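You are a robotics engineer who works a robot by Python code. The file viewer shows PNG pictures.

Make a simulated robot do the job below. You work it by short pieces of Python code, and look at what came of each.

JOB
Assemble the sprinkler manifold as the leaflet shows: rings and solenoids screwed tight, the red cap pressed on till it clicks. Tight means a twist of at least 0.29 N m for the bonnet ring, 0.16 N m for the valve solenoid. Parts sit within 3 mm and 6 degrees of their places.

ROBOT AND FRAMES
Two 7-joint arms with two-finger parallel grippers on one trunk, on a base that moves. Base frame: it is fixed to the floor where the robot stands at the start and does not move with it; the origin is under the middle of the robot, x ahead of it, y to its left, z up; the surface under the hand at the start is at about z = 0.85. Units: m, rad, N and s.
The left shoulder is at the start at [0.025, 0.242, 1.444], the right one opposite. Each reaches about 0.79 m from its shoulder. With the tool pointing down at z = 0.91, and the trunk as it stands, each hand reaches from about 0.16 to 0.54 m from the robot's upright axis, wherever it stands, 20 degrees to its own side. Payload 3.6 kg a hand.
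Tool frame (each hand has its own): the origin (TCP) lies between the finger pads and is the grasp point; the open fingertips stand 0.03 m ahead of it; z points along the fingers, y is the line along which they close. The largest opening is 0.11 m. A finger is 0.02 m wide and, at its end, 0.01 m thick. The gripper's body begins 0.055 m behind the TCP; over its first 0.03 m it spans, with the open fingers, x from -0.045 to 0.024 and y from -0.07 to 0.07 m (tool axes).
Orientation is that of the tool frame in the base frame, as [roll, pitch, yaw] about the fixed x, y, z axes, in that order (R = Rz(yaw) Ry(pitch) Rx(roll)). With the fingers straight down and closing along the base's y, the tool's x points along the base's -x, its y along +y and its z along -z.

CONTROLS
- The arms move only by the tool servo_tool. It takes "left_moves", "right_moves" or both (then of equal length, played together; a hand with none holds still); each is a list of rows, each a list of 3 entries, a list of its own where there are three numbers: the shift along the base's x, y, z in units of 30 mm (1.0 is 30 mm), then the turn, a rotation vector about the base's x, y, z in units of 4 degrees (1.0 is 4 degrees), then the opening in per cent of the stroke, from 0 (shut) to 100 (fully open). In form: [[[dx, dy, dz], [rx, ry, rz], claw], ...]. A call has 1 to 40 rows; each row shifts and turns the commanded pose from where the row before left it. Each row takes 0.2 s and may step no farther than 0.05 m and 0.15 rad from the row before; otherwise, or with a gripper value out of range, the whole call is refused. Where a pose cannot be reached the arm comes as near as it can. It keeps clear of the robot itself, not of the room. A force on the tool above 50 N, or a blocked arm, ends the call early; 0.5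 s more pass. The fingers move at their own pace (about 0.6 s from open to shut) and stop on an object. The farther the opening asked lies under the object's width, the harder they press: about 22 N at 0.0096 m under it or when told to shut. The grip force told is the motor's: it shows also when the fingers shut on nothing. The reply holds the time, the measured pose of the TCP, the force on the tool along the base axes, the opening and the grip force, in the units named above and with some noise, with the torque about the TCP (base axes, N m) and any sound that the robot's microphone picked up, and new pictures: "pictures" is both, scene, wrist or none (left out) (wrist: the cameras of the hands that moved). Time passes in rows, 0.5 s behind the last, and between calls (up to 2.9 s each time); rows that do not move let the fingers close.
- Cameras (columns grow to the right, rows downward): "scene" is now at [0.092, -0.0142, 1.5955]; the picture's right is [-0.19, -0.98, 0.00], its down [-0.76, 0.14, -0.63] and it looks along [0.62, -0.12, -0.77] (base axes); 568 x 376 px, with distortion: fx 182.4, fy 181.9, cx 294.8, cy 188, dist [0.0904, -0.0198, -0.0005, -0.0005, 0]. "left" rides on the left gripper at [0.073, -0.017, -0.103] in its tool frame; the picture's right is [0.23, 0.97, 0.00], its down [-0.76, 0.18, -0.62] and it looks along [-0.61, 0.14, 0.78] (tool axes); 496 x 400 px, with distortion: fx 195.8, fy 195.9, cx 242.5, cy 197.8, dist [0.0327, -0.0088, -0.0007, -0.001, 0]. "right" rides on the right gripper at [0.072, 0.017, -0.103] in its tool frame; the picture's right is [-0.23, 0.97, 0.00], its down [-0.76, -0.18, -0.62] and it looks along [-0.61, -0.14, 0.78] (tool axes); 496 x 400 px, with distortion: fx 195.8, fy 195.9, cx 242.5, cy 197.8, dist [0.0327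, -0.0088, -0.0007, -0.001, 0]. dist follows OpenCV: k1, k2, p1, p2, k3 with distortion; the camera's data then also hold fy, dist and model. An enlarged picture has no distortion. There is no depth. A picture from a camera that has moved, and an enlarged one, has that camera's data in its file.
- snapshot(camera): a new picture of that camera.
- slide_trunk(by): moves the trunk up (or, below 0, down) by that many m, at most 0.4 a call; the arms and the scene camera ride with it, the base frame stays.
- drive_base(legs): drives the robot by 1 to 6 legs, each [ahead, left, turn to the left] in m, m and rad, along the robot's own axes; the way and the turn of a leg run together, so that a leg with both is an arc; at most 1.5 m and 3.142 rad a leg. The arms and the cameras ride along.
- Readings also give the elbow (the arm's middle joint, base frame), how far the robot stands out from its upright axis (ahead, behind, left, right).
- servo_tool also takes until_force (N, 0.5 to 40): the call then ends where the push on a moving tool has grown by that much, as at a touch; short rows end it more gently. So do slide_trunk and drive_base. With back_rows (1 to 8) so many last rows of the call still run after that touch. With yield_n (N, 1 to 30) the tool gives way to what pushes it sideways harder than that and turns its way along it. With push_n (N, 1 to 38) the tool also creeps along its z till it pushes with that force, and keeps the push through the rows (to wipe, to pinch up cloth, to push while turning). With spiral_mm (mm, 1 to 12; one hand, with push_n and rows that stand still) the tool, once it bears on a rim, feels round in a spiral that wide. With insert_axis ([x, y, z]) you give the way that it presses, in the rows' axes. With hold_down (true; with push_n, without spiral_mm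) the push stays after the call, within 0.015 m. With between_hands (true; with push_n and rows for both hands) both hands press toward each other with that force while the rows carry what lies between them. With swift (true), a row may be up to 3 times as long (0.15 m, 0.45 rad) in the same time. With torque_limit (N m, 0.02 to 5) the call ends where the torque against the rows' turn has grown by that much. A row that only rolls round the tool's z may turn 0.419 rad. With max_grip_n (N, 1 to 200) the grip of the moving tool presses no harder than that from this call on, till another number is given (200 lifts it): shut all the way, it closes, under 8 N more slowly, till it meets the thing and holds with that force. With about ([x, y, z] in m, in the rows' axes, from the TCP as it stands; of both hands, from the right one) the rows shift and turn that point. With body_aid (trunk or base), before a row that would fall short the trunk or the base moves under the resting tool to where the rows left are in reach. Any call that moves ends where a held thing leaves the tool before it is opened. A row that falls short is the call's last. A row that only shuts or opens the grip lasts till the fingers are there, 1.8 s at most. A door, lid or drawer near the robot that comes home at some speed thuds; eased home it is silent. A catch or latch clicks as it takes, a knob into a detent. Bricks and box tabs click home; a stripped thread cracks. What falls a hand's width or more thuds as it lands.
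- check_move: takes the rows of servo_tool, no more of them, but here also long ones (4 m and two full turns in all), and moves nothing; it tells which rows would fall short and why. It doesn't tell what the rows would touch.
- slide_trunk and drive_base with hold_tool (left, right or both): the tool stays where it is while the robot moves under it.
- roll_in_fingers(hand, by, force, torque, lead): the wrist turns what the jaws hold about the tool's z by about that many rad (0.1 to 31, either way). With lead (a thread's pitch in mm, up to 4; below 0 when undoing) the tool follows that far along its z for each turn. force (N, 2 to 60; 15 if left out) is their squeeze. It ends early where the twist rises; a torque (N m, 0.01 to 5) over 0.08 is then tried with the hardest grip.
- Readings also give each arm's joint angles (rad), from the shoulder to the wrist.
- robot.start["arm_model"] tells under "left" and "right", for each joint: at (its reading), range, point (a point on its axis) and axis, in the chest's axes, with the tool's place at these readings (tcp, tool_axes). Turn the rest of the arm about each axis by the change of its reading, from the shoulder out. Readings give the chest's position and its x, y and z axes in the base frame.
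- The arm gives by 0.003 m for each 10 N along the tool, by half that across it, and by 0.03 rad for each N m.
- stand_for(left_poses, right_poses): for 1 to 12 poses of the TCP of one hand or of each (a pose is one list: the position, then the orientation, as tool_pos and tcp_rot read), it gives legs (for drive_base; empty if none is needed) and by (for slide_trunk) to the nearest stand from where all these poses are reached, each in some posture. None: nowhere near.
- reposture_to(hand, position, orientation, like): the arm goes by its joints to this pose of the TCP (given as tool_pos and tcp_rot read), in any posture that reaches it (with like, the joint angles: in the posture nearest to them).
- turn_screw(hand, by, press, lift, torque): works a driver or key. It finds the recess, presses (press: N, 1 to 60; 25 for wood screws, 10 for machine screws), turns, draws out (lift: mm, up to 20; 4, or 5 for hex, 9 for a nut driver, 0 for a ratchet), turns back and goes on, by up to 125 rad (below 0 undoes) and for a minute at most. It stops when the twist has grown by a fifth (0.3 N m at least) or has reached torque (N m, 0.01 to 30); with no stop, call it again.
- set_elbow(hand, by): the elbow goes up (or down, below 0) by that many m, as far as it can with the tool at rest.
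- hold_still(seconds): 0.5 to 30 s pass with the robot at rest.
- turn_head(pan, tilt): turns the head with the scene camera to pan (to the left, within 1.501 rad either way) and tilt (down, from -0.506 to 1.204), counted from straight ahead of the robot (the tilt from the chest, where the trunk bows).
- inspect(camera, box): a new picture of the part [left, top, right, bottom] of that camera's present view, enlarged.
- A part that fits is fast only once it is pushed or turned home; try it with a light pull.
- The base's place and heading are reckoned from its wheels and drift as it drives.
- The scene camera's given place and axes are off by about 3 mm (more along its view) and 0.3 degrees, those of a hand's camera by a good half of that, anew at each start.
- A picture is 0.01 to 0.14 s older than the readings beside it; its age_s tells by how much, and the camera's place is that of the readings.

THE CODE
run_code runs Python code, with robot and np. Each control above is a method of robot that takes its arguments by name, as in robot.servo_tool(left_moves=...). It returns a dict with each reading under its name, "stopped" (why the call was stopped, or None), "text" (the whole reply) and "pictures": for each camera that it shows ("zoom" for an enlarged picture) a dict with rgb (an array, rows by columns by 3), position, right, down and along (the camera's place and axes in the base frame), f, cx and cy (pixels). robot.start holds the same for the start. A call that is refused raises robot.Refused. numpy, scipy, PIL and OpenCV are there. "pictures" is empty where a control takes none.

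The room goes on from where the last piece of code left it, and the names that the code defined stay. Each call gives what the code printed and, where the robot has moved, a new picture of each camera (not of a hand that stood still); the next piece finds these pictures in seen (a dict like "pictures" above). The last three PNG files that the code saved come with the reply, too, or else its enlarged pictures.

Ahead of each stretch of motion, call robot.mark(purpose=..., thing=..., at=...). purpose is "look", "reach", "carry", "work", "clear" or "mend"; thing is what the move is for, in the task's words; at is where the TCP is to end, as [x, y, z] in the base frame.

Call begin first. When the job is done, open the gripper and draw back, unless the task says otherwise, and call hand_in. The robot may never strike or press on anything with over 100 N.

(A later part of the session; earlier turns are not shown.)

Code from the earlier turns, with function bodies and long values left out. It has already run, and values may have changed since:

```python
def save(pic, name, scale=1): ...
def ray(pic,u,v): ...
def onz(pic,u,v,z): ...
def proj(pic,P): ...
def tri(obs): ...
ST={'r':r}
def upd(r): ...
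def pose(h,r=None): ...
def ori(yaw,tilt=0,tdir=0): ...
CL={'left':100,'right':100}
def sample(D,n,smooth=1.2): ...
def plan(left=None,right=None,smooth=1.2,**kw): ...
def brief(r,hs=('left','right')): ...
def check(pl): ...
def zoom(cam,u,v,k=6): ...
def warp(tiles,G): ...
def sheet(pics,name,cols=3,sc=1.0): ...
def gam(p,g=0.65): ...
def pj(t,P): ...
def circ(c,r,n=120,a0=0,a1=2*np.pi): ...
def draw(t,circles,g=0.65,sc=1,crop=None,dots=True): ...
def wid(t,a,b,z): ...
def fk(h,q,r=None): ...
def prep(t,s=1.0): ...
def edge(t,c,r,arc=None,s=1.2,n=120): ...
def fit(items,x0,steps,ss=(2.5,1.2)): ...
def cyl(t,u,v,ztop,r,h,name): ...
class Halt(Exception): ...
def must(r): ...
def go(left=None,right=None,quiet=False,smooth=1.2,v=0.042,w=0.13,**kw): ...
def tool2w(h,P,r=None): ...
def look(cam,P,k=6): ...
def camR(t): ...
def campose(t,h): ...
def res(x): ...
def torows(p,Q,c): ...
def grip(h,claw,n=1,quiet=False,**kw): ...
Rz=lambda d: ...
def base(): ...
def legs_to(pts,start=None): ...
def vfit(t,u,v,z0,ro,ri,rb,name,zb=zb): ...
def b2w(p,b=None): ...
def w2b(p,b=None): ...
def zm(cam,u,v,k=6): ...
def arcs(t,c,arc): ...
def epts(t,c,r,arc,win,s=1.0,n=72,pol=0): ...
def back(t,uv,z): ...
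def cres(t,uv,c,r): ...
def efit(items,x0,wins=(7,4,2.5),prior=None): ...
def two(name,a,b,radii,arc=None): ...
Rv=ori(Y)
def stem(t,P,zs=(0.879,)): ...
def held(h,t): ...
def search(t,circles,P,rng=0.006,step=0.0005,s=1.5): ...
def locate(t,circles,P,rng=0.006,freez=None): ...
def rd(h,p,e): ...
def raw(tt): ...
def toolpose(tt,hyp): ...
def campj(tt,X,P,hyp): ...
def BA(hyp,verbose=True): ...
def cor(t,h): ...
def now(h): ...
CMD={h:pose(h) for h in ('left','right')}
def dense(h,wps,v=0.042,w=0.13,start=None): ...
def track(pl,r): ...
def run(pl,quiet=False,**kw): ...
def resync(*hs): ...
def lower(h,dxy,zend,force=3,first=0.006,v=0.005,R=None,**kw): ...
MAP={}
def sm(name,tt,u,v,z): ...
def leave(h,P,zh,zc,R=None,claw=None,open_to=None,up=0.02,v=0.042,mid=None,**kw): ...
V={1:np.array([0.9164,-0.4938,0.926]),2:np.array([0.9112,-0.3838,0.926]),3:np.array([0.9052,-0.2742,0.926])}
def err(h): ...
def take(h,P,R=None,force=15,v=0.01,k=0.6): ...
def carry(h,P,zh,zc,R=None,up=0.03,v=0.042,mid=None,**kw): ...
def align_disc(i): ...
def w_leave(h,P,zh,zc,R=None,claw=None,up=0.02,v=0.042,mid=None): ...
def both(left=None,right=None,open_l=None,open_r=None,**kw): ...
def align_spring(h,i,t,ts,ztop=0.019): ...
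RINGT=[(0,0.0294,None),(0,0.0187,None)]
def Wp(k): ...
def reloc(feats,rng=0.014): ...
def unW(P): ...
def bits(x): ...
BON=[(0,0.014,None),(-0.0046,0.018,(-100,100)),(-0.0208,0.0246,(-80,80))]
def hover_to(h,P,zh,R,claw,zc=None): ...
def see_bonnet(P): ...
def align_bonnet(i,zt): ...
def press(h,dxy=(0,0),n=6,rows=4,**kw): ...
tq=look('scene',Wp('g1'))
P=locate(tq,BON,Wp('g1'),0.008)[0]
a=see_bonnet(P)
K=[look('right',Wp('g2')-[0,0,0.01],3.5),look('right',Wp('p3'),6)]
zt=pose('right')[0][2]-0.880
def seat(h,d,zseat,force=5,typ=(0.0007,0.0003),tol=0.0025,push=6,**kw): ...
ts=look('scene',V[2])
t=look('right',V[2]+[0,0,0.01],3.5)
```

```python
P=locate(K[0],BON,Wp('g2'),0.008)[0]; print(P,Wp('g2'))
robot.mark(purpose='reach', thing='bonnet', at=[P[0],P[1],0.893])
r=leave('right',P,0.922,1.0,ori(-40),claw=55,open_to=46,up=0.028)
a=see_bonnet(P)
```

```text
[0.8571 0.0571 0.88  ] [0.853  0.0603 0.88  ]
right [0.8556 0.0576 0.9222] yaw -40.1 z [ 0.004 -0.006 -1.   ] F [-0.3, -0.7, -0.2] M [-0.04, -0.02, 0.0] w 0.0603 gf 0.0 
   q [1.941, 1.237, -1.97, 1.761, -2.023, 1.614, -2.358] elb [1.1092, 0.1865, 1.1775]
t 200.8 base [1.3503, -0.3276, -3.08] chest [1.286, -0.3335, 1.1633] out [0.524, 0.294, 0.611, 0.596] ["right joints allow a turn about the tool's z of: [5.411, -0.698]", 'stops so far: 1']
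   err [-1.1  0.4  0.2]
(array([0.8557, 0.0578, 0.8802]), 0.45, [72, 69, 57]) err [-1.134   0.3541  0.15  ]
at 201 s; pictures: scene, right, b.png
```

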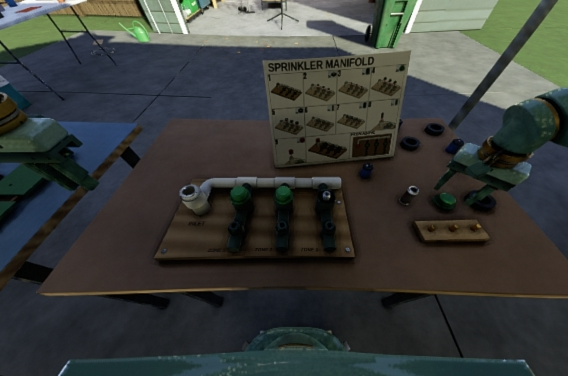

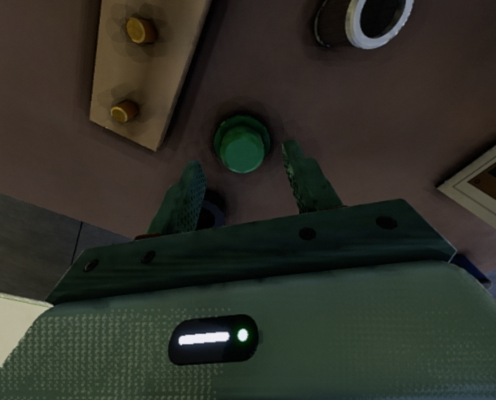

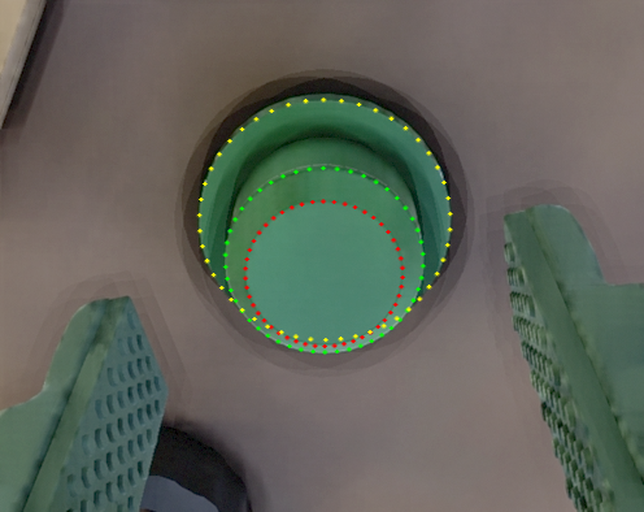

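```python
K=[look('right',Wp('p2'),6),look('right',Wp('p3'),6)]
take('right',[a[0],a[1],0.8935],ori(-40),force=20)
zt=pose('right')[0][2]-0.880
robot.mark(purpose='carry', thing='bonnet', at=[V[3][0],V[3][1],0.964])
r=carry('right',V[3]-[0.0005,0,0],0.990,1.012,Rv)
d=align_bonnet(3,zt)
```

```text
right [0.8567 0.0592 0.8915] yaw -40.0 z [ 0.001  0.003 -1.   ] F [-1.3, 0.3, 1.1] M [0.0, 0.05, -0.06] w 0.0348 gf 21.7 
   q [1.868, 1.223, -1.974, 1.744, -2.028, 1.527, -2.316] elb [1.1034, 0.1816, 1.1653]
t 203.0 base [1.3503, -0.3276, -3.08] chest [1.286, -0.3336, 1.1633] out [0.524, 0.294, 0.611, 0.594] ["right joints allow a turn about the tool's z of: [5.411, -0.698]", 'stops so far: 1']
   err [ 0.3  1.2 -1.4]
right [ 0.9066 -0.2791  0.9905] yaw -29.9 z [ 0.001 -0.002 -1.   ] F [0.0, -0.5, -0.5] M [-0.01, -0.01, 0.01] w 0.0348 gf 22.1 
   q [1.918, 0.471, -1.712, 1.913, -1.983, 1.758, -1.677] elb [0.9593, 0.0056, 1.2104]
t 206.6 base [1.3503, -0.3276, -3.08] chest [1.2877, -0.3328, 1.1633] out [0.498, 0.294, 0.611, 0.418] ["right joints allow a turn about the tool's z of: [5.236, -1.396]", 'stops so far: 1']
   err [-0.2 -1.1  0.4]
rim (array([ 0.9031, -0.2738,  0.926 ]), 0.58, [56, 61]) bonnet (array([ 0.9069, -0.279 ,  0.979 ]), 0.63, [72, 61, 65, 69]) tool [ 0.0002 -0.0003  0.0115] 
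 offset [-3.7799  5.1326] scene [-2.4254  3.3548] err [-0.2381 -1.0558  0.375 ]
at 207 s; pictures: scene, right, a.png
```

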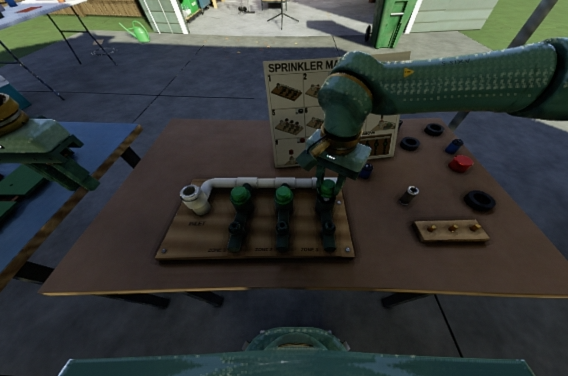

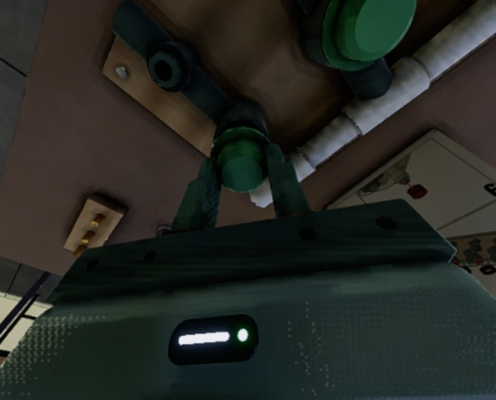

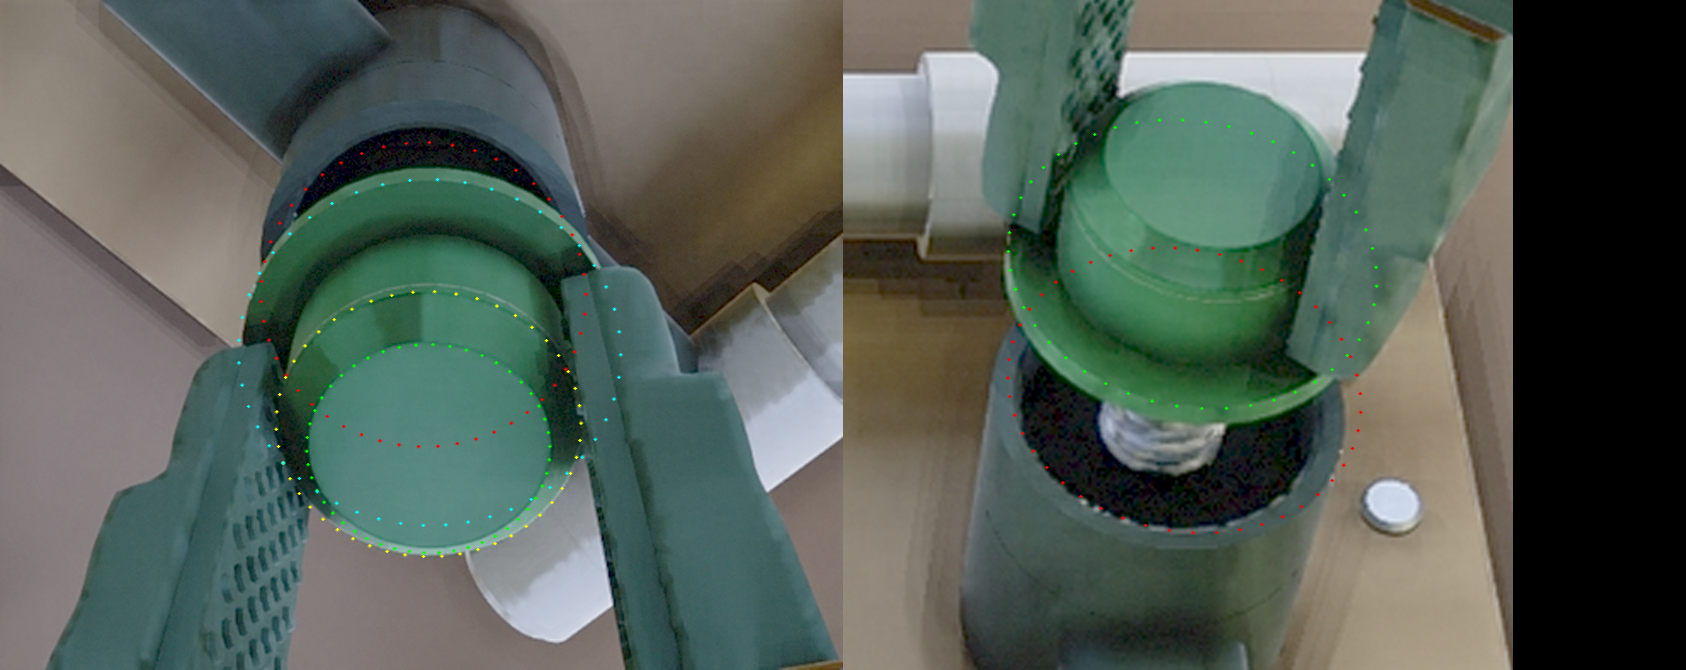

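```python
def align_bonnet(i,zt):
    t=look('right',V[i]+[0,0,0.02],3.5); ts=look('scene',V[i]+[0,0,0.015])
    p,R=pose('right'); c=p+R.apply([0,0,zt])
    b=locate(t,[(0,0.014,(-50,50)),(0,0.014,(130,230)),(-0.0046,0.018,(-50,50)),(-0.0208,0.0246,(-50,50))],c,0.003)
    a=locate(t,[(0,0.025,(50,85)),(0,0.025,(-85,-50)),(0,0.0215,(-40,40),1)],V[i],0.0015)
    sa=locate(ts,[(0,0.025,(50,90)),(0,0.025,(-90,-50)),(0,0.0215,(-60,60),1)],V[i],0.0); sb=locate(ts,[(-0.0208,0.0246,(-90,90)),(-0.0243,0.0246,(-70,70))],b[0],0.004)
    d=(a[0]-b[0])[:2]; print('rim',a,V[i],'bonnet',b,'tool',R.inv().apply(b[0]-p),'\n offset',d*1000,'scene',(sa[0]-sb[0])[:2]*1000,'err',err('right')*1000)
    sheet([draw(t,[(a[0],0.025),(a[0],0.0215)]+[(b[0]+[0,0,q[0]],q[1]) for q in BON],0.45,sc=1.7),draw(ts,[(sa[0],0.025),(sb[0]-[0,0,0.0208],0.0246)],0.45,sc=3,crop=(V[i]+[0,0,0.015],335))],'a.png',cols=2)
    return d
d=align_bonnet(3,zt)
```

```text
rim (array([ 0.907 , -0.2778,  0.926 ]), 0.25, [72, 69, 72]) [ 0.9074 -0.2777  0.926 ] bonnet (array([ 0.9069, -0.279 ,  0.979 ]), 0.65, [72, 60, 62, 69]) tool [ 0.0002 -0.0003  0.0115] 
 offset [0.1145 1.1756] scene [0.4611 0.876 ] err [-0.2381 -1.0558  0.375 ]
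at 207 s; pictures: a.png
```

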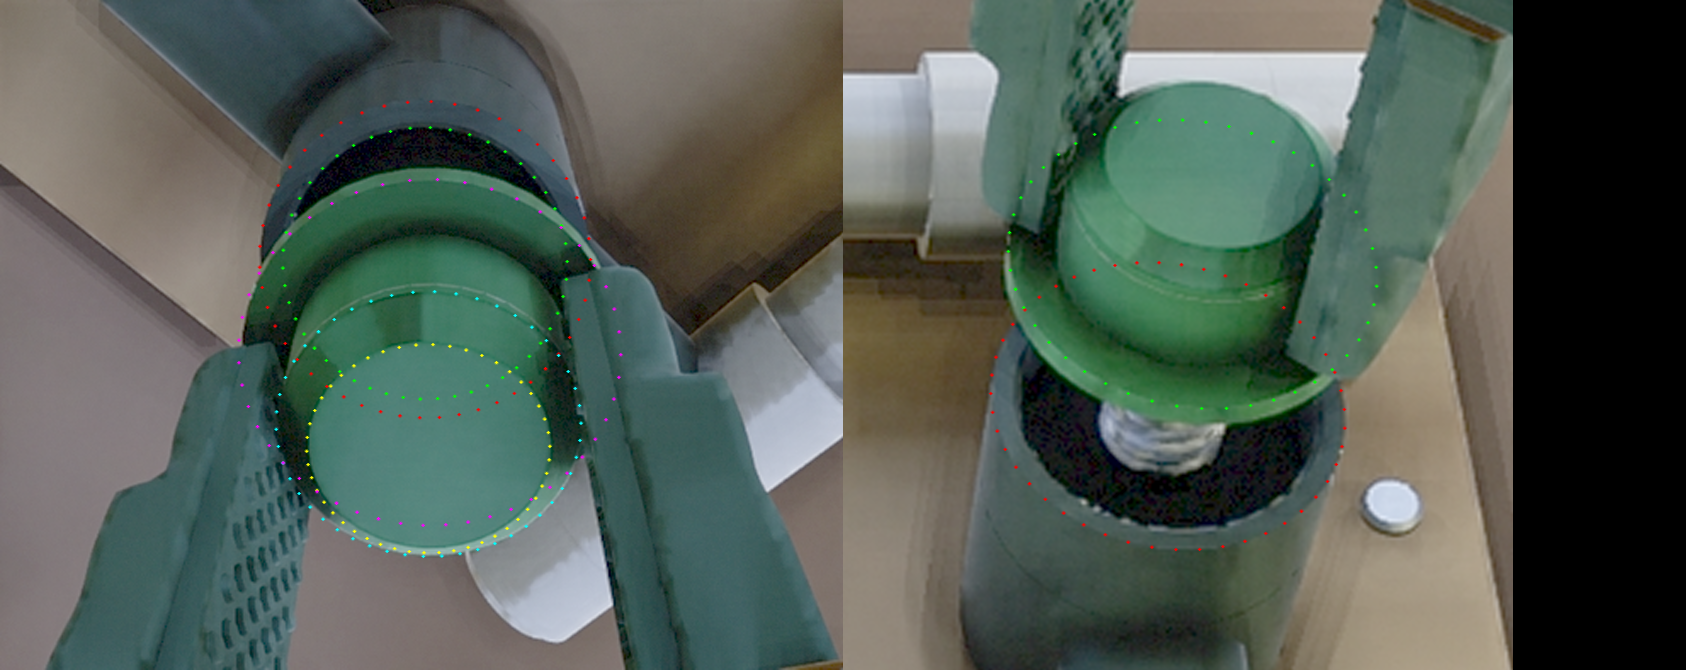

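```python
r=seat('right',[0.0002,0.0011],0.9507+zt,typ=(0.0,0.0003))
ts=look('scene',V[3]); t=look('right',V[3]+[0,0,0.01],3.5)
sheet([gam(x,0.45) for x in (t,ts)],'a.png',cols=2,sc=1.5)
```

```text
touch [ 0.9079 -0.2808  0.9694] moved [  1.3  -1.7 -21.1] err [ 1.1 -2.5 -0. ] F [-0.3, 0.1, -0.1] M [-0.01, 0.01, -0.02] w 0.0348
left over [-1.1  2.8] high by 7.2
None [ 0.9062 -0.2764  0.9635] moved [-1.7  4.4 -5.9] F [1.5, -2.9, 6.0] M [0.04, 0.03, 0.01] w 0.0348 t 210.0
high by 1.3
at 210 s; pictures: scene, right, a.png
```

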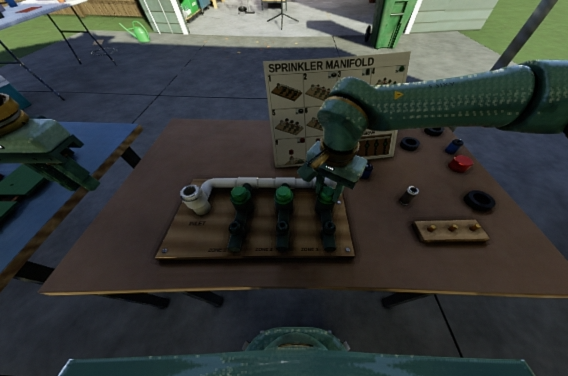

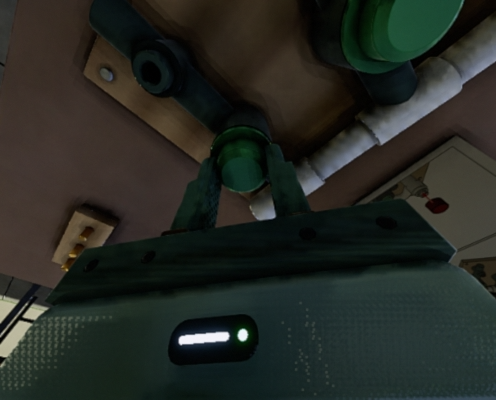

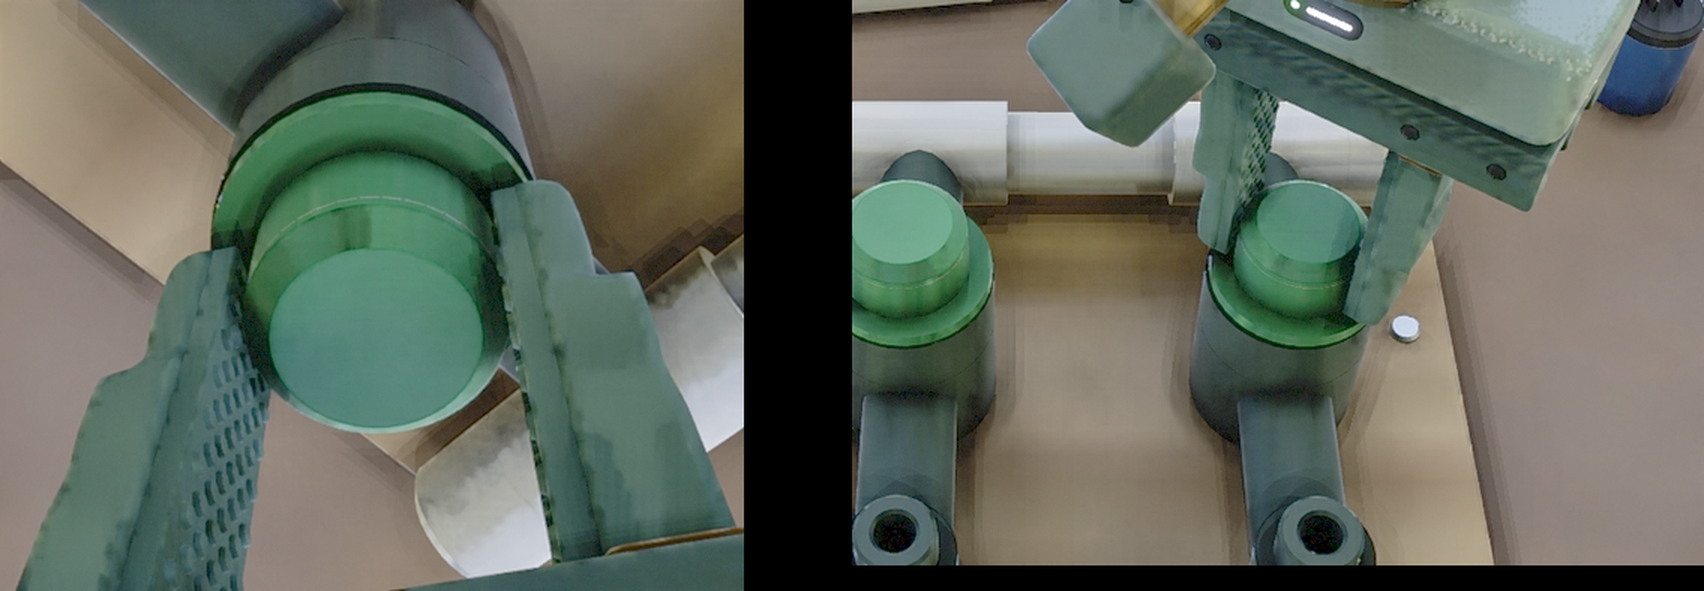

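```python
P=Wp('r3')+[0.002,-0.003,0]
robot.mark(purpose='reach', thing='bonnet ring', at=[P[0],P[1],0.884])
r=leave('right',P,0.912,1.0,ori(-48),claw=75,open_to=46,up=0.028)
def see_ring(P):
    t=look('right',P-[0,0,0.005],3); a=locate(t,RINGT,P,0.007,freez=0.002); print(a,'err',err('right')*1000)
    ST['ringpic']=t
    return a[0],draw(t,[(a[0],0.0294),(a[0],0.0187)],0.45)
a,im=see_ring(P)
ts=[look('scene',V[i]+[0,0,0.01]) for i in (1,2,3)]
sheet([im]+[draw(x,[(V[i+1]+[0,0,0.0245],0.014),(V[i+1]+[0,0,0.0037],0.0246)],0.5,sc=2,crop=(V[i+1]+[0,0,0.01],197)) for i,x in enumerate(ts)],'a.png',cols=4)
```

```text
right [0.8468 0.15   0.907 ] yaw -47.9 z [-0.001  0.    -1.   ] F [0.6, 0.8, -0.5] M [0.03, 0.0, 0.03] w 0.083 gf 0.2 
   q [1.862, 1.299, -1.932, 1.506, -1.991, 1.585, -2.517] elb [1.1263, 0.1919, 1.1638]
t 214.4 base [1.3503, -0.3276, -3.08] chest [1.2877, -0.3345, 1.1645] out [0.531, 0.294, 0.611, 0.599] ["right joints allow a turn about the tool's z of: [5.585, -0.524]", 'stops so far: 1']
   err [-0.1 -1.  -3.8]
(array([0.8463, 0.1521, 0.8682]), 0.57, [69, 69]) err [-0.0895 -0.9508 -3.75  ]
at 214 s; pictures: scene, right, a.png
```

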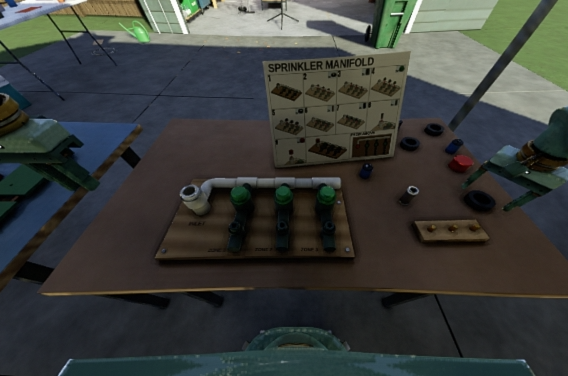

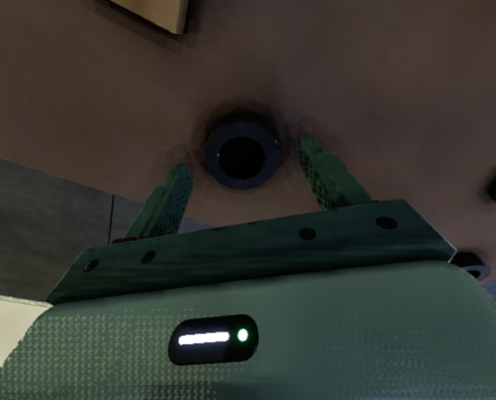

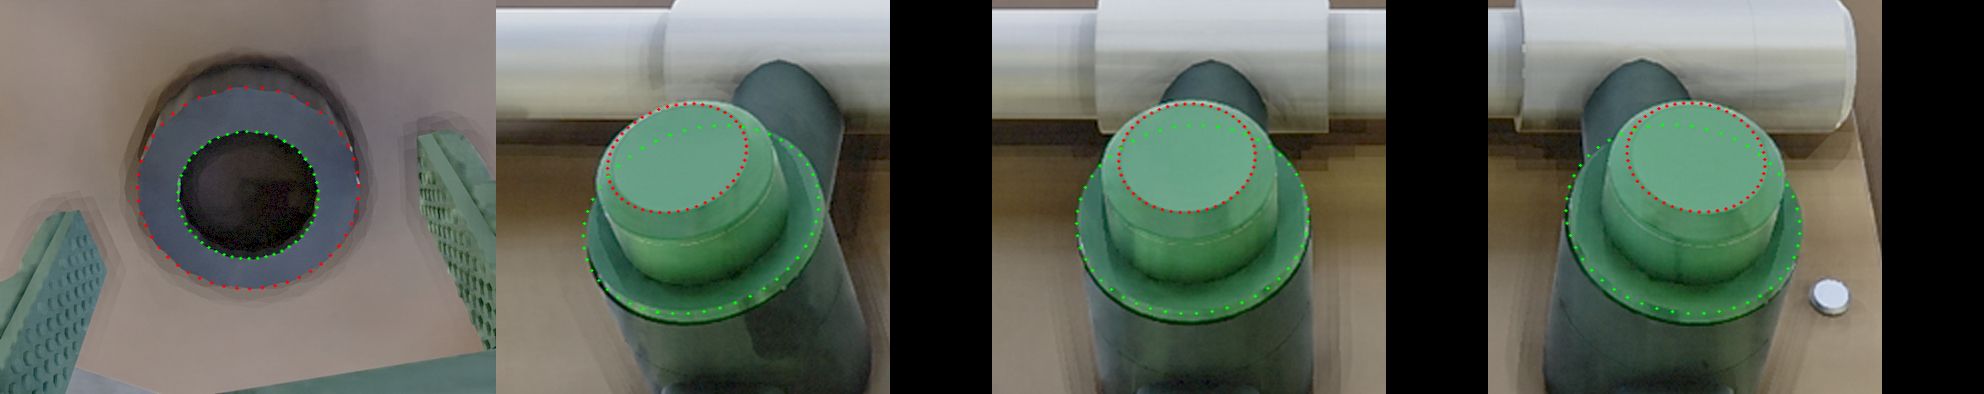

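```python
CMD['right']=(CMD['right'][0]+[0,0,-0.003],CMD['right'][1])
take('right',[a[0],a[1],0.8845],ori(-48),force=200)
zt=pose('right')[0][2]-0.868; print('top in tool',zt)
robot.mark(purpose='carry', thing='bonnet ring', at=[V[1][0],V[1][1],0.953])
Rr=ori(25)
r=carry('right',V[1],0.992,1.012,Rr,mid=[([0.86,-0.05,1.012],ori(-35))])
def align_ring(i,zt):
    t=look('right',V[i]+[0,0,0.035],3); ts=look('scene',V[i]+[0,0,0.03])
    p,R=pose('right'); c=p+R.apply([0,0,zt])
    b=locate(t,[(0,0.0294,(-45,45)),(0,0.0294,(150,210)),(0,0.0187,None)],c,0.003,freez=0.001)
    sa=locate(ts,[(0.0037,0.0246,(-70,70)),(0.0,0.025,(-70,70))],V[i],0.0); sb=locate(ts,[(0,0.0294,(-50,50)),(0,0.0187,(-60,60)),(-0.0196,0.0294,(-60,60))],b[0],0.003)
    d=(V[i]-b[0])[:2]; print('ring',b,V[i],'tool',R.inv().apply(b[0]-p),'\n offset by map',d*1000,'scene',(sa[0]-sb[0])[:2]*1000,'err',err('right')*1000)
    sheet([draw(t,[(b[0],0.0294),(b[0],0.0187),(V[i]+[0,0,0.0245],0.014),(V[i],0.025)],0.45,sc=1.7),draw(ts,[(sa[0],0.025),(sb[0],0.0294),(sb[0]-[0,0,0.0196],0.0294)],0.45,sc=3,crop=(V[i]+[0,0,0.03],335))],'a.png',cols=2)
    ST['t']=t;ST['ts']=ts;ST['b']=b[0]
    return d
d=align_ring(1,zt)
```

```text
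right [0.8458 0.1525 0.8834] yaw -47.9 z [-0.001  0.    -1.   ] F [-0.1, -0.6, -0.6] M [-0.02, 0.01, 0.01] w 0.058 gf 21.9 
   q [1.871, 1.278, -2.016, 1.482, -1.936, 1.489, -2.491] elb [1.1213, 0.1898, 1.1614]
t 216.7 base [1.3503, -0.3276, -3.08] chest [1.2869, -0.3331, 1.1637] out [0.531, 0.294, 0.611, 0.598] ["right joints allow a turn about the tool's z of: [5.585, -0.524]", 'stops so far: 1']
   err [-0.4 -0.1 -1.2]
top in tool 0.01539999999999997
right [ 0.9176 -0.4963  0.9923] yaw 24.7 z [-0.003 -0.002 -1.   ] F [-0.2, -0.5, 0.6] M [0.02, 0.0, 0.0] w 0.058 gf 21.7 
   q [1.923, -0.241, -1.738, 1.227, -1.859, 1.723, -2.606] elb [0.9687, -0.2122, 1.2157]
t 221.8 base [1.3503, -0.3276, -3.08] chest [1.287, -0.3332, 1.167] out [0.498, 0.294, 0.611, 0.306] ["right joints allow a turn about the tool's z of: [5.934, -0.349]", 'stops so far: 1']
   err [-1.2  0.7  0.2]
ring (array([ 0.9173, -0.4964,  0.9765]), 0.74, [72, 72, 70]) [ 0.9192 -0.4972  0.926 ] tool [-0.0003 -0.0001  0.0158] 
 offset by map [ 1.9389 -0.7968] scene [0.2151 0.0202] err [-1.2134  0.6589  0.225 ]
at 222 s; pictures: scene, right, a.png
```

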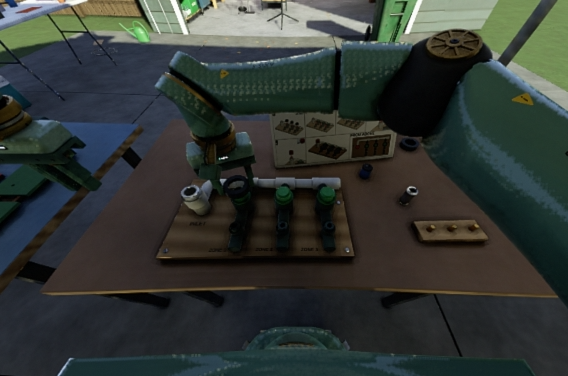

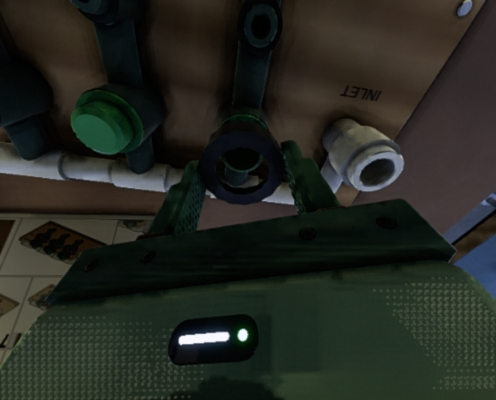

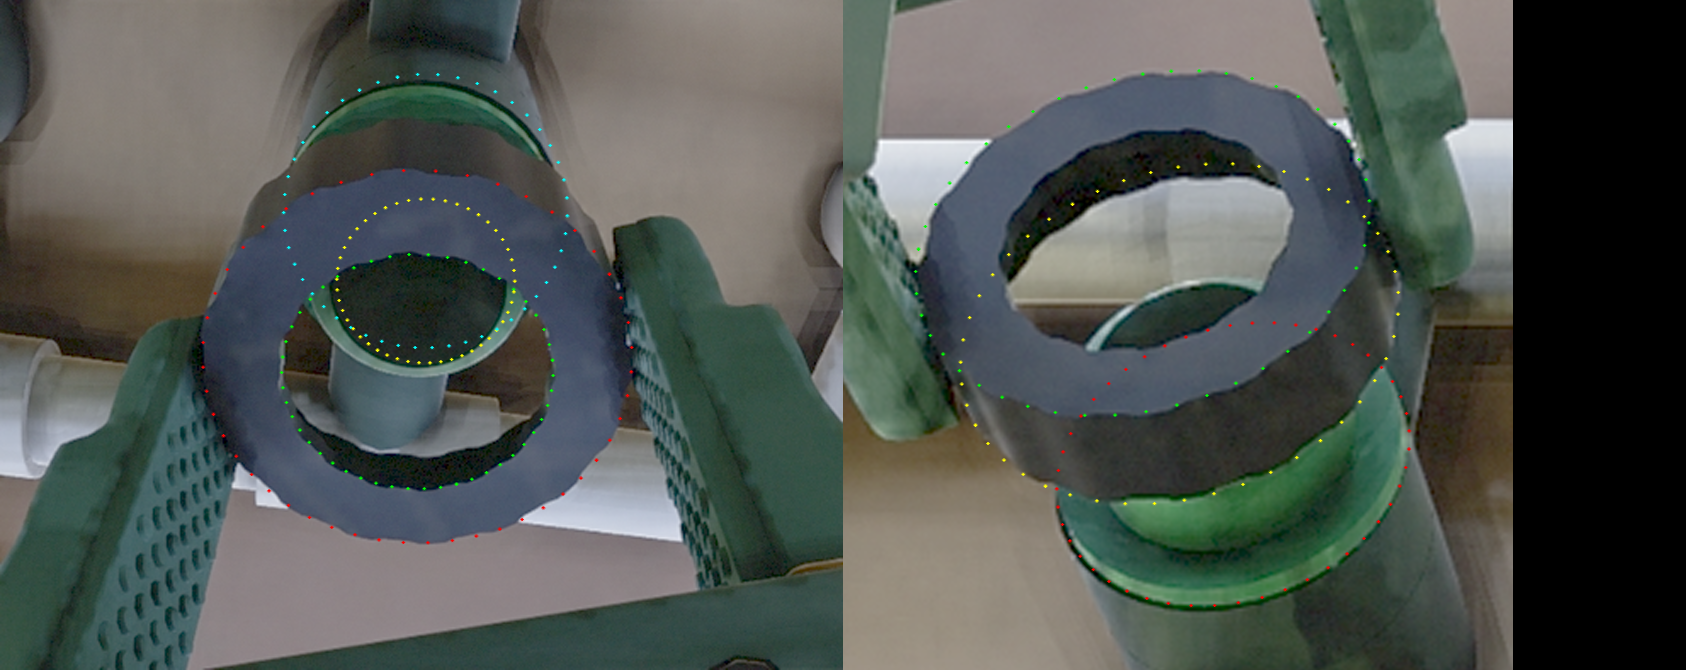

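```python
goal=pose('right')[0][:2]+[0.0003,0.0]
r=lower('right',[-0.0007,0.0003],0.945,force=5,v=0.005)
print('left over',(goal-pose('right')[0][:2])*1000)
ts=look('scene',V[1]+[0,0,0.01]); t=look('right',V[1]+[0,0,0.015],3)
sheet([gam(x,0.45) for x in (t,ts)],'a.png',cols=2,sc=1.5)
```

```text
touch [ 0.9184 -0.4959  0.9587] moved [  0.8   0.4 -33.6] err [ 0.3  0.8 -0. ] F [2.0, 2.0, -0.6] M [0.02, -0.05, 0.0] w 0.058
left over [-0.5 -0.4]
at 224 s; pictures: scene, right, a.png
```

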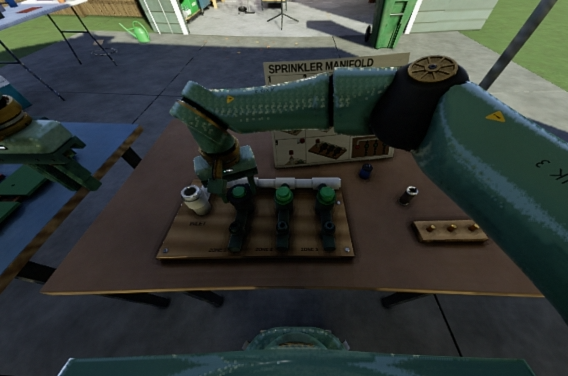

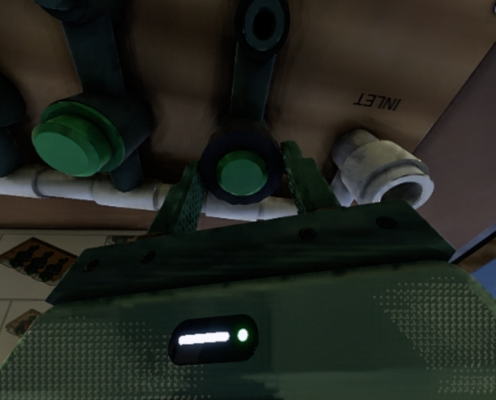

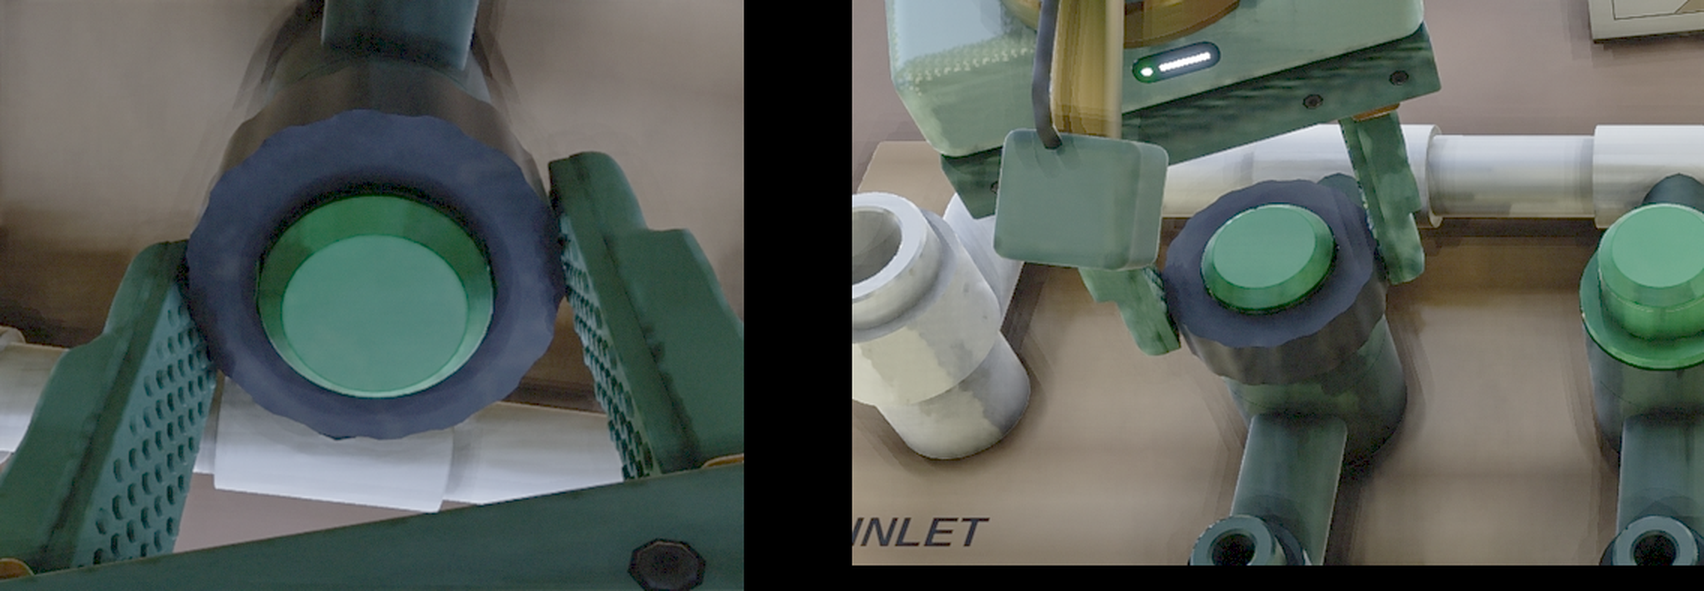

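```python
def extras(r):
    return [l for l in r['text'].split('\n') if not l.startswith(('clock','left_','right_','trunk','robot x','stands','chest','head pan','stops so'))]
def twist(h,ang,step=0.25,push=5,limit=0.25,ease=True):
    n=int(np.ceil(abs(ang)/step)); w=np.ones(n)
    if ease: w=np.r_[0.5,np.ones(n-1),0.5]
    w=w/w.sum()*ang
    p0,R0=pose(h)
    rows=[[[0,0,0],[0,0,-float(np.degrees(x))/4],CL[h]] for x in w]
    tx=robot.check_move(**{h+'_moves':rows})['text']
    if 'short' in tx: raise Halt(tx)
    kw=dict(push_n=push) if push else {}
    r=upd(robot.servo_tool(**{h+'_moves':rows},torque_limit=limit,**kw))
    p,R=pose(h); M0=R0.as_matrix();M1=R.as_matrix()
    y=np.degrees(np.arctan2(M1[1,0],M1[0,0])); da=(np.arctan2(M0[1,0],M0[0,0])-np.radians(y))%(2*np.pi)
    print('turned',round(da,2),'yaw',round(y,1),p,'dz',round((p[2]-p0[2])*1000,1),'z',M1[:,2].round(3),'F',r[h+'_force'],'M',r[h+'_moment'],'w',r[h+'_grip_width'],'j7',r[h+'_joint angles'][6],'t',r['clock'],extras(r))
    CMD[h]=(p-[0,0,0.0003*max(r[h+'_force'][2],0)],R)
    return r
robot.mark(purpose='work', thing='bonnet ring', at=[V[1][0],V[1][1],0.952])
r=twist('right',2.4)
ts=look('scene',V[1]+[0,0,0.01]); t=look('right',V[1]+[0,0,0.015],3)
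sheet([gam(x,0.45) for x in (t,ts)],'a.png',cols=2,sc=1.5)
```

```text
turned 2.39 yaw -112.5 [ 0.9196 -0.4981  0.9564] dz -2.3 z [ 0.002  0.003 -1.   ] F [1.6, 4.7, 2.9] M [-0.01, 0.02, 0.04] w 0.058 j7 -0.232 t 226.9 ["right joints allow a turn about the tool's z of: [3.491, -2.793]"]
at 227 s; pictures: scene, right, a.png
```

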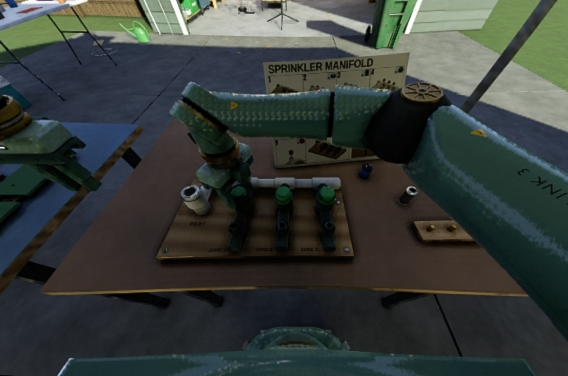

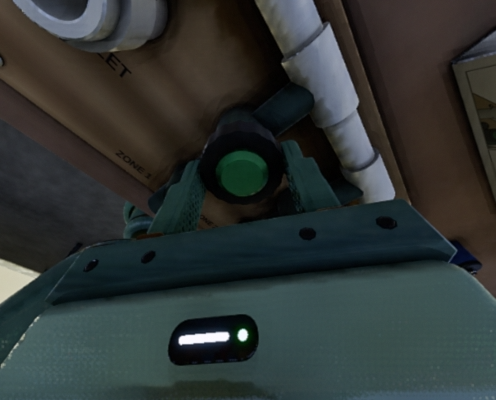

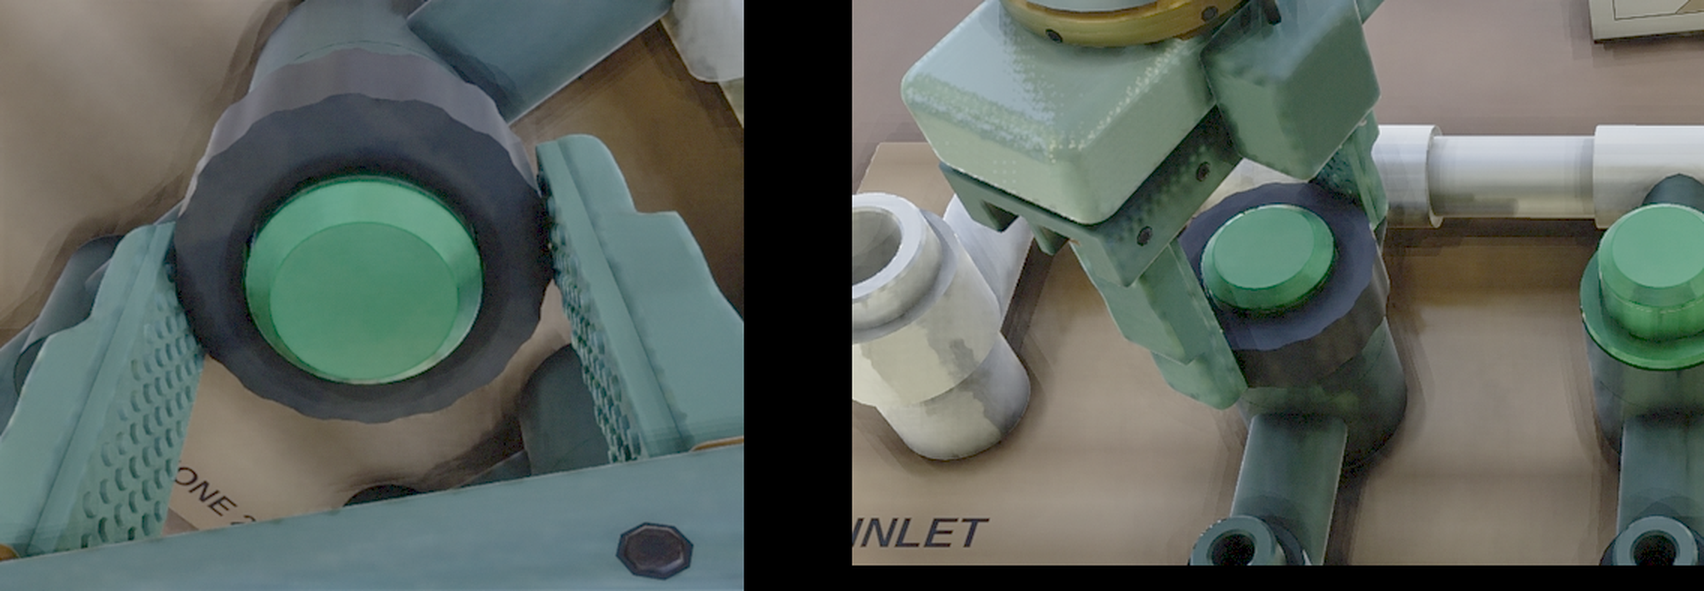

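```python
r=twist('right',3.1,step=0.22)
ts=look('scene',V[1]+[0,0,0.01]); t=look('right',V[1]+[0,0,0.015],3)
sheet([gam(x,0.45) for x in (t,ts)],'a.png',cols=2,sc=1.5)
```

```text
turned 3.1 yaw 69.8 [ 0.9195 -0.4985  0.9561] dz -0.3 z [-0.003 -0.002 -1.   ] F [1.4, 1.7, 3.4] M [0.03, -0.03, 0.06] w 0.058 j7 2.679 t 230.5 ["right joints allow a turn about the tool's z of: [0.349, -5.934]"]
at 230 s; pictures: scene, right, a.png
```

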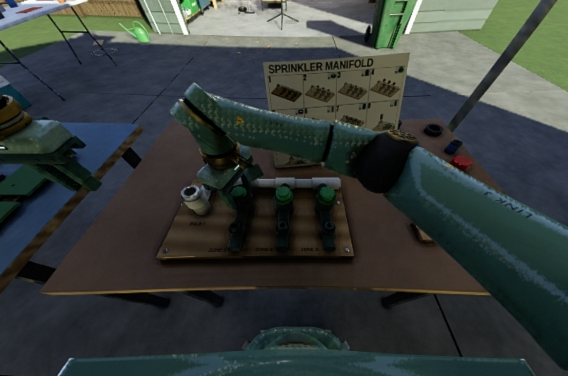

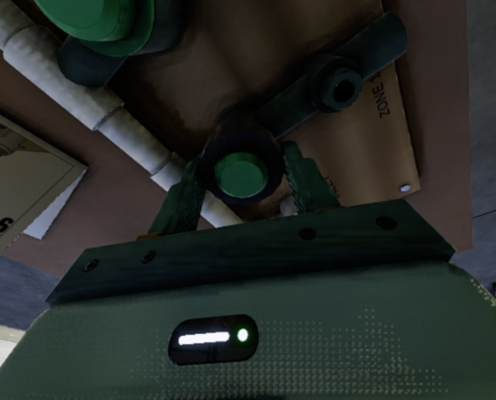

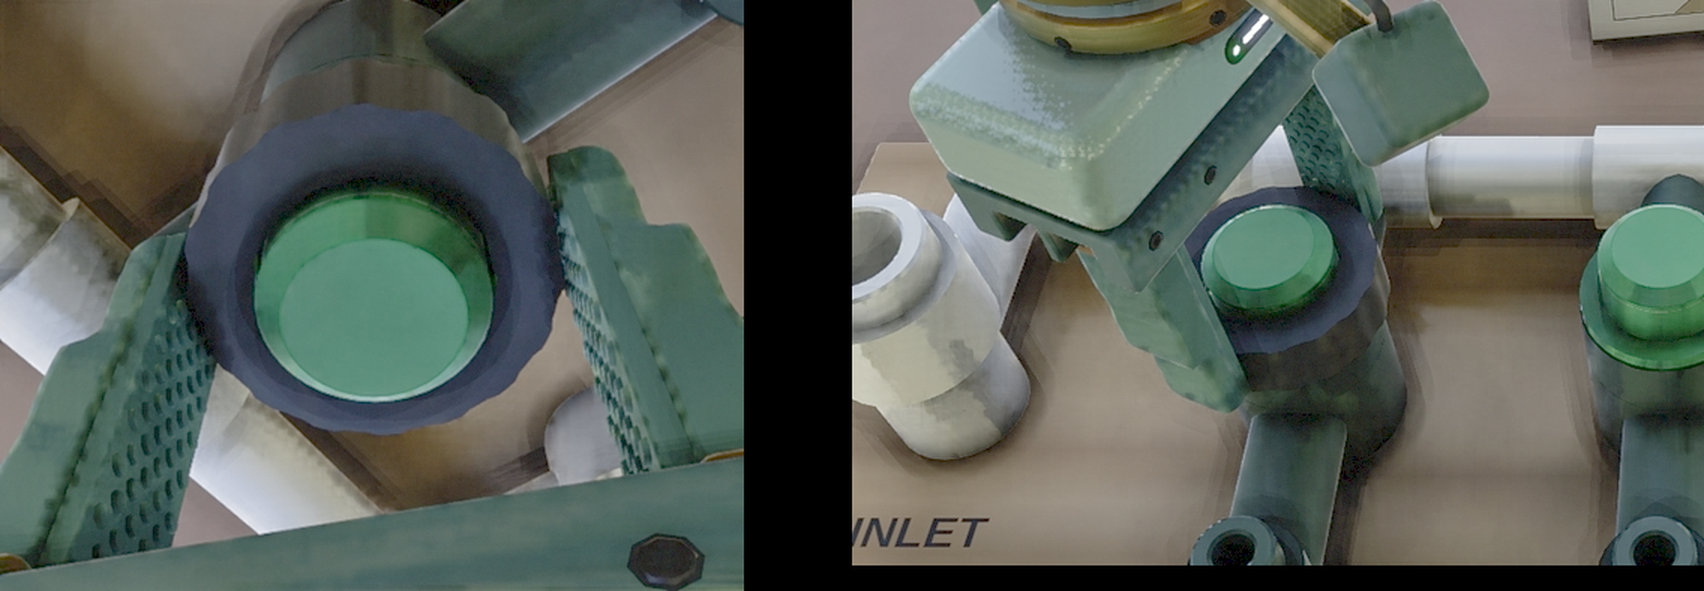

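```python
def ringz(ts,i,z0):
    x,m,n=efit(lambda x:[(ts,[V[i][0],V[i][1],x[0]],0.0294,(-50,50)),(ts,[V[i][0],V[i][1],x[0]],0.0294,(140,220))],[z0],wins=(6,4,2.5)); return round(x[0],4),round(m,2)
print(ringz(ts,1,0.941)); brief(ST['r'],['right'])
r=upd(robot.roll_in_fingers(hand='right',by=9,force=22,torque=0.4,lead=3)); brief(r,['right']); print(extras(r))
ts=look('scene',V[1]+[0,0,0.01]); t=look('right',V[1]+[0,0,0.015],3); print(ringz(ts,1,0.938))
sheet([gam(x,0.45) for x in (t,ts)],'a.png',cols=2,sc=1.5)
```

```text
(np.float64(0.941), 0.54)
right [ 0.9195 -0.4985  0.9561] yaw 69.8 z [-0.003 -0.002 -1.   ] F [1.4, 1.7, 3.4] M [0.03, -0.03, 0.06] w 0.058 gf 22.1 
   q [1.536, -0.246, -1.382, 1.223, -2.576, 2.131, 2.679] elb [0.9689, -0.2141, 1.1132]
t 230.5 base [1.3503, -0.3276, -3.08] chest [1.2886, -0.333, 1.1673] out [0.499, 0.294, 0.611, 0.306] ["right joints allow a turn about the tool's z of: [0.349, -5.934]", 'stops so far: 1']
right [ 0.92   -0.4958  0.9517] yaw 93.6 z [-0.005  0.004 -1.   ] F [0.7, 1.0, -0.2] M [-0.02, -0.02, 0.0] w 0.0732 gf 0.0 
   q [1.798, -0.239, -1.71, 1.232, -2.007, 1.742, 2.494] elb [0.9634, -0.2158, 1.1745]
t 262.9 base [1.3503, -0.3276, -3.08] chest [1.2883, -0.3339, 1.1661] out [0.496, 0.293, 0.611, 0.306] ['stops so far: 1', 'fingers rolled: 9.006', 'strokes: 4']
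['fingers rolled: 9.006', 'strokes: 4']
(np.float64(0.9372), 0.73)
at 263 s; pictures: scene, right, a.png
```

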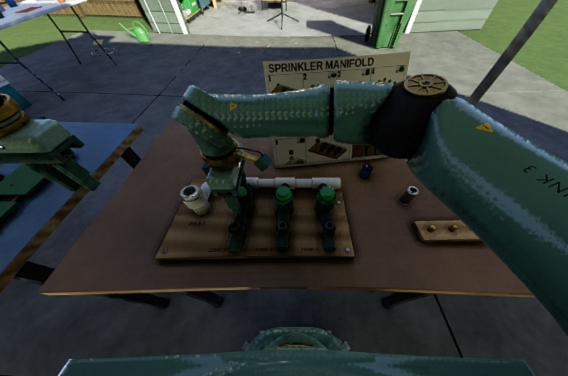

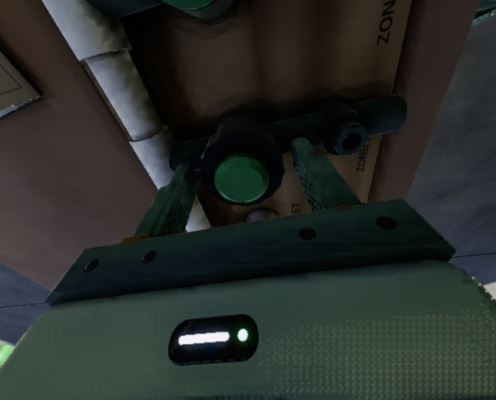

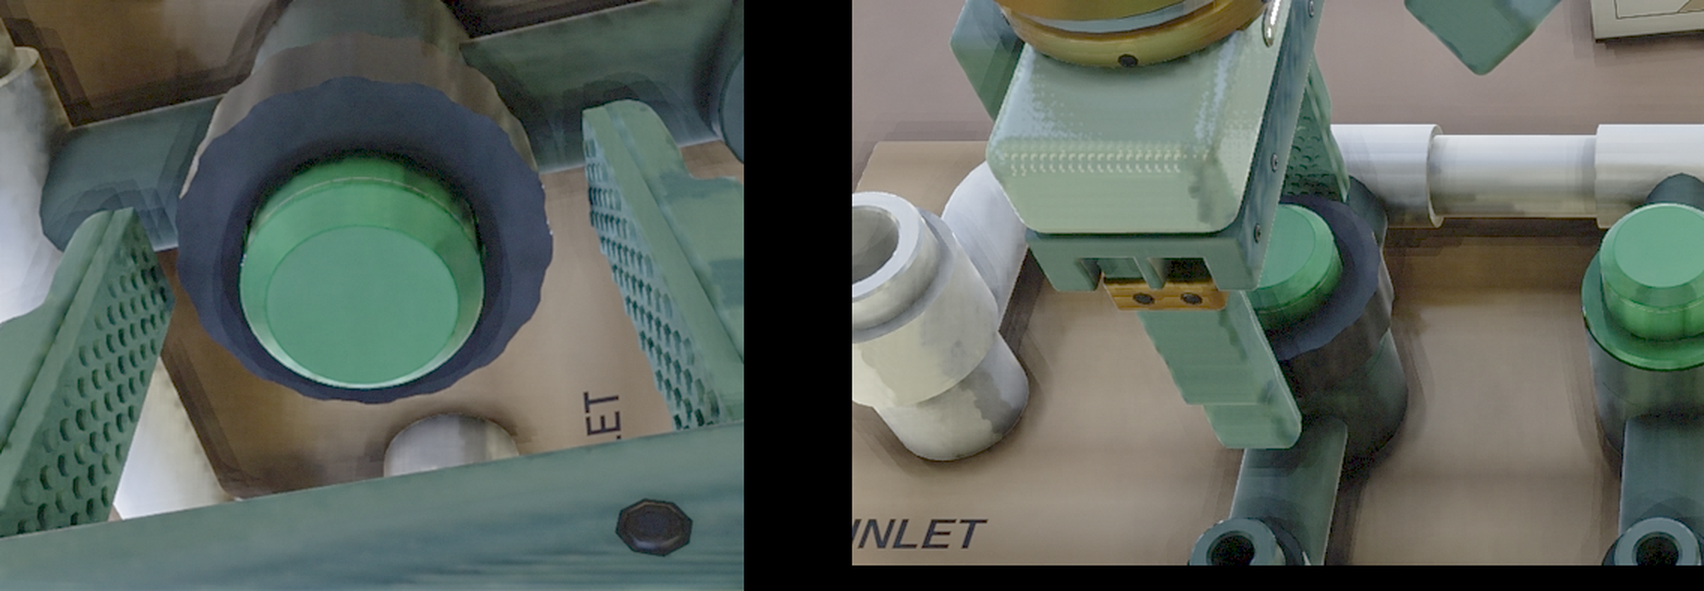

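```python
r=upd(robot.roll_in_fingers(hand='right',by=8,force=22,torque=0.4,lead=3)); brief(r,['right']); print(extras(r))
ts=look('scene',V[1]+[0,0,0.01]); t=look('right',V[1]+[0,0,0.015],3); print(ringz(ts,1,0.936))
sheet([gam(x,0.45) for x in (t,ts)],'a.png',cols=2,sc=1.5)
```

```text
STOPPED the twist at the wrist rose to the torque asked for
right [ 0.9192 -0.4967  0.9508] yaw -111.0 z [-0.004  0.002 -1.   ] F [-0.7, 0.2, -0.4] M [0.03, -0.02, -0.01] w 0.0739 gf 0.1 
   q [1.943, -0.274, -1.895, 1.229, -1.7, 1.534, -0.169] elb [0.9713, -0.2188, 1.2109]
t 292.0 base [1.3503, -0.3276, -3.08] chest [1.2882, -0.334, 1.1661] out [0.508, 0.293, 0.611, 0.307] ['stops so far: 1', 'fingers rolled: 4.241', 'strokes: 4', 'stopped: the twist at the wrist rose to the torque asked for']
['fingers rolled: 4.241', 'strokes: 4', 'stopped: the twist at the wrist rose to the torque asked for']
(np.float64(0.9345), 0.52)
at 292 s; pictures: scene, right, a.png
```

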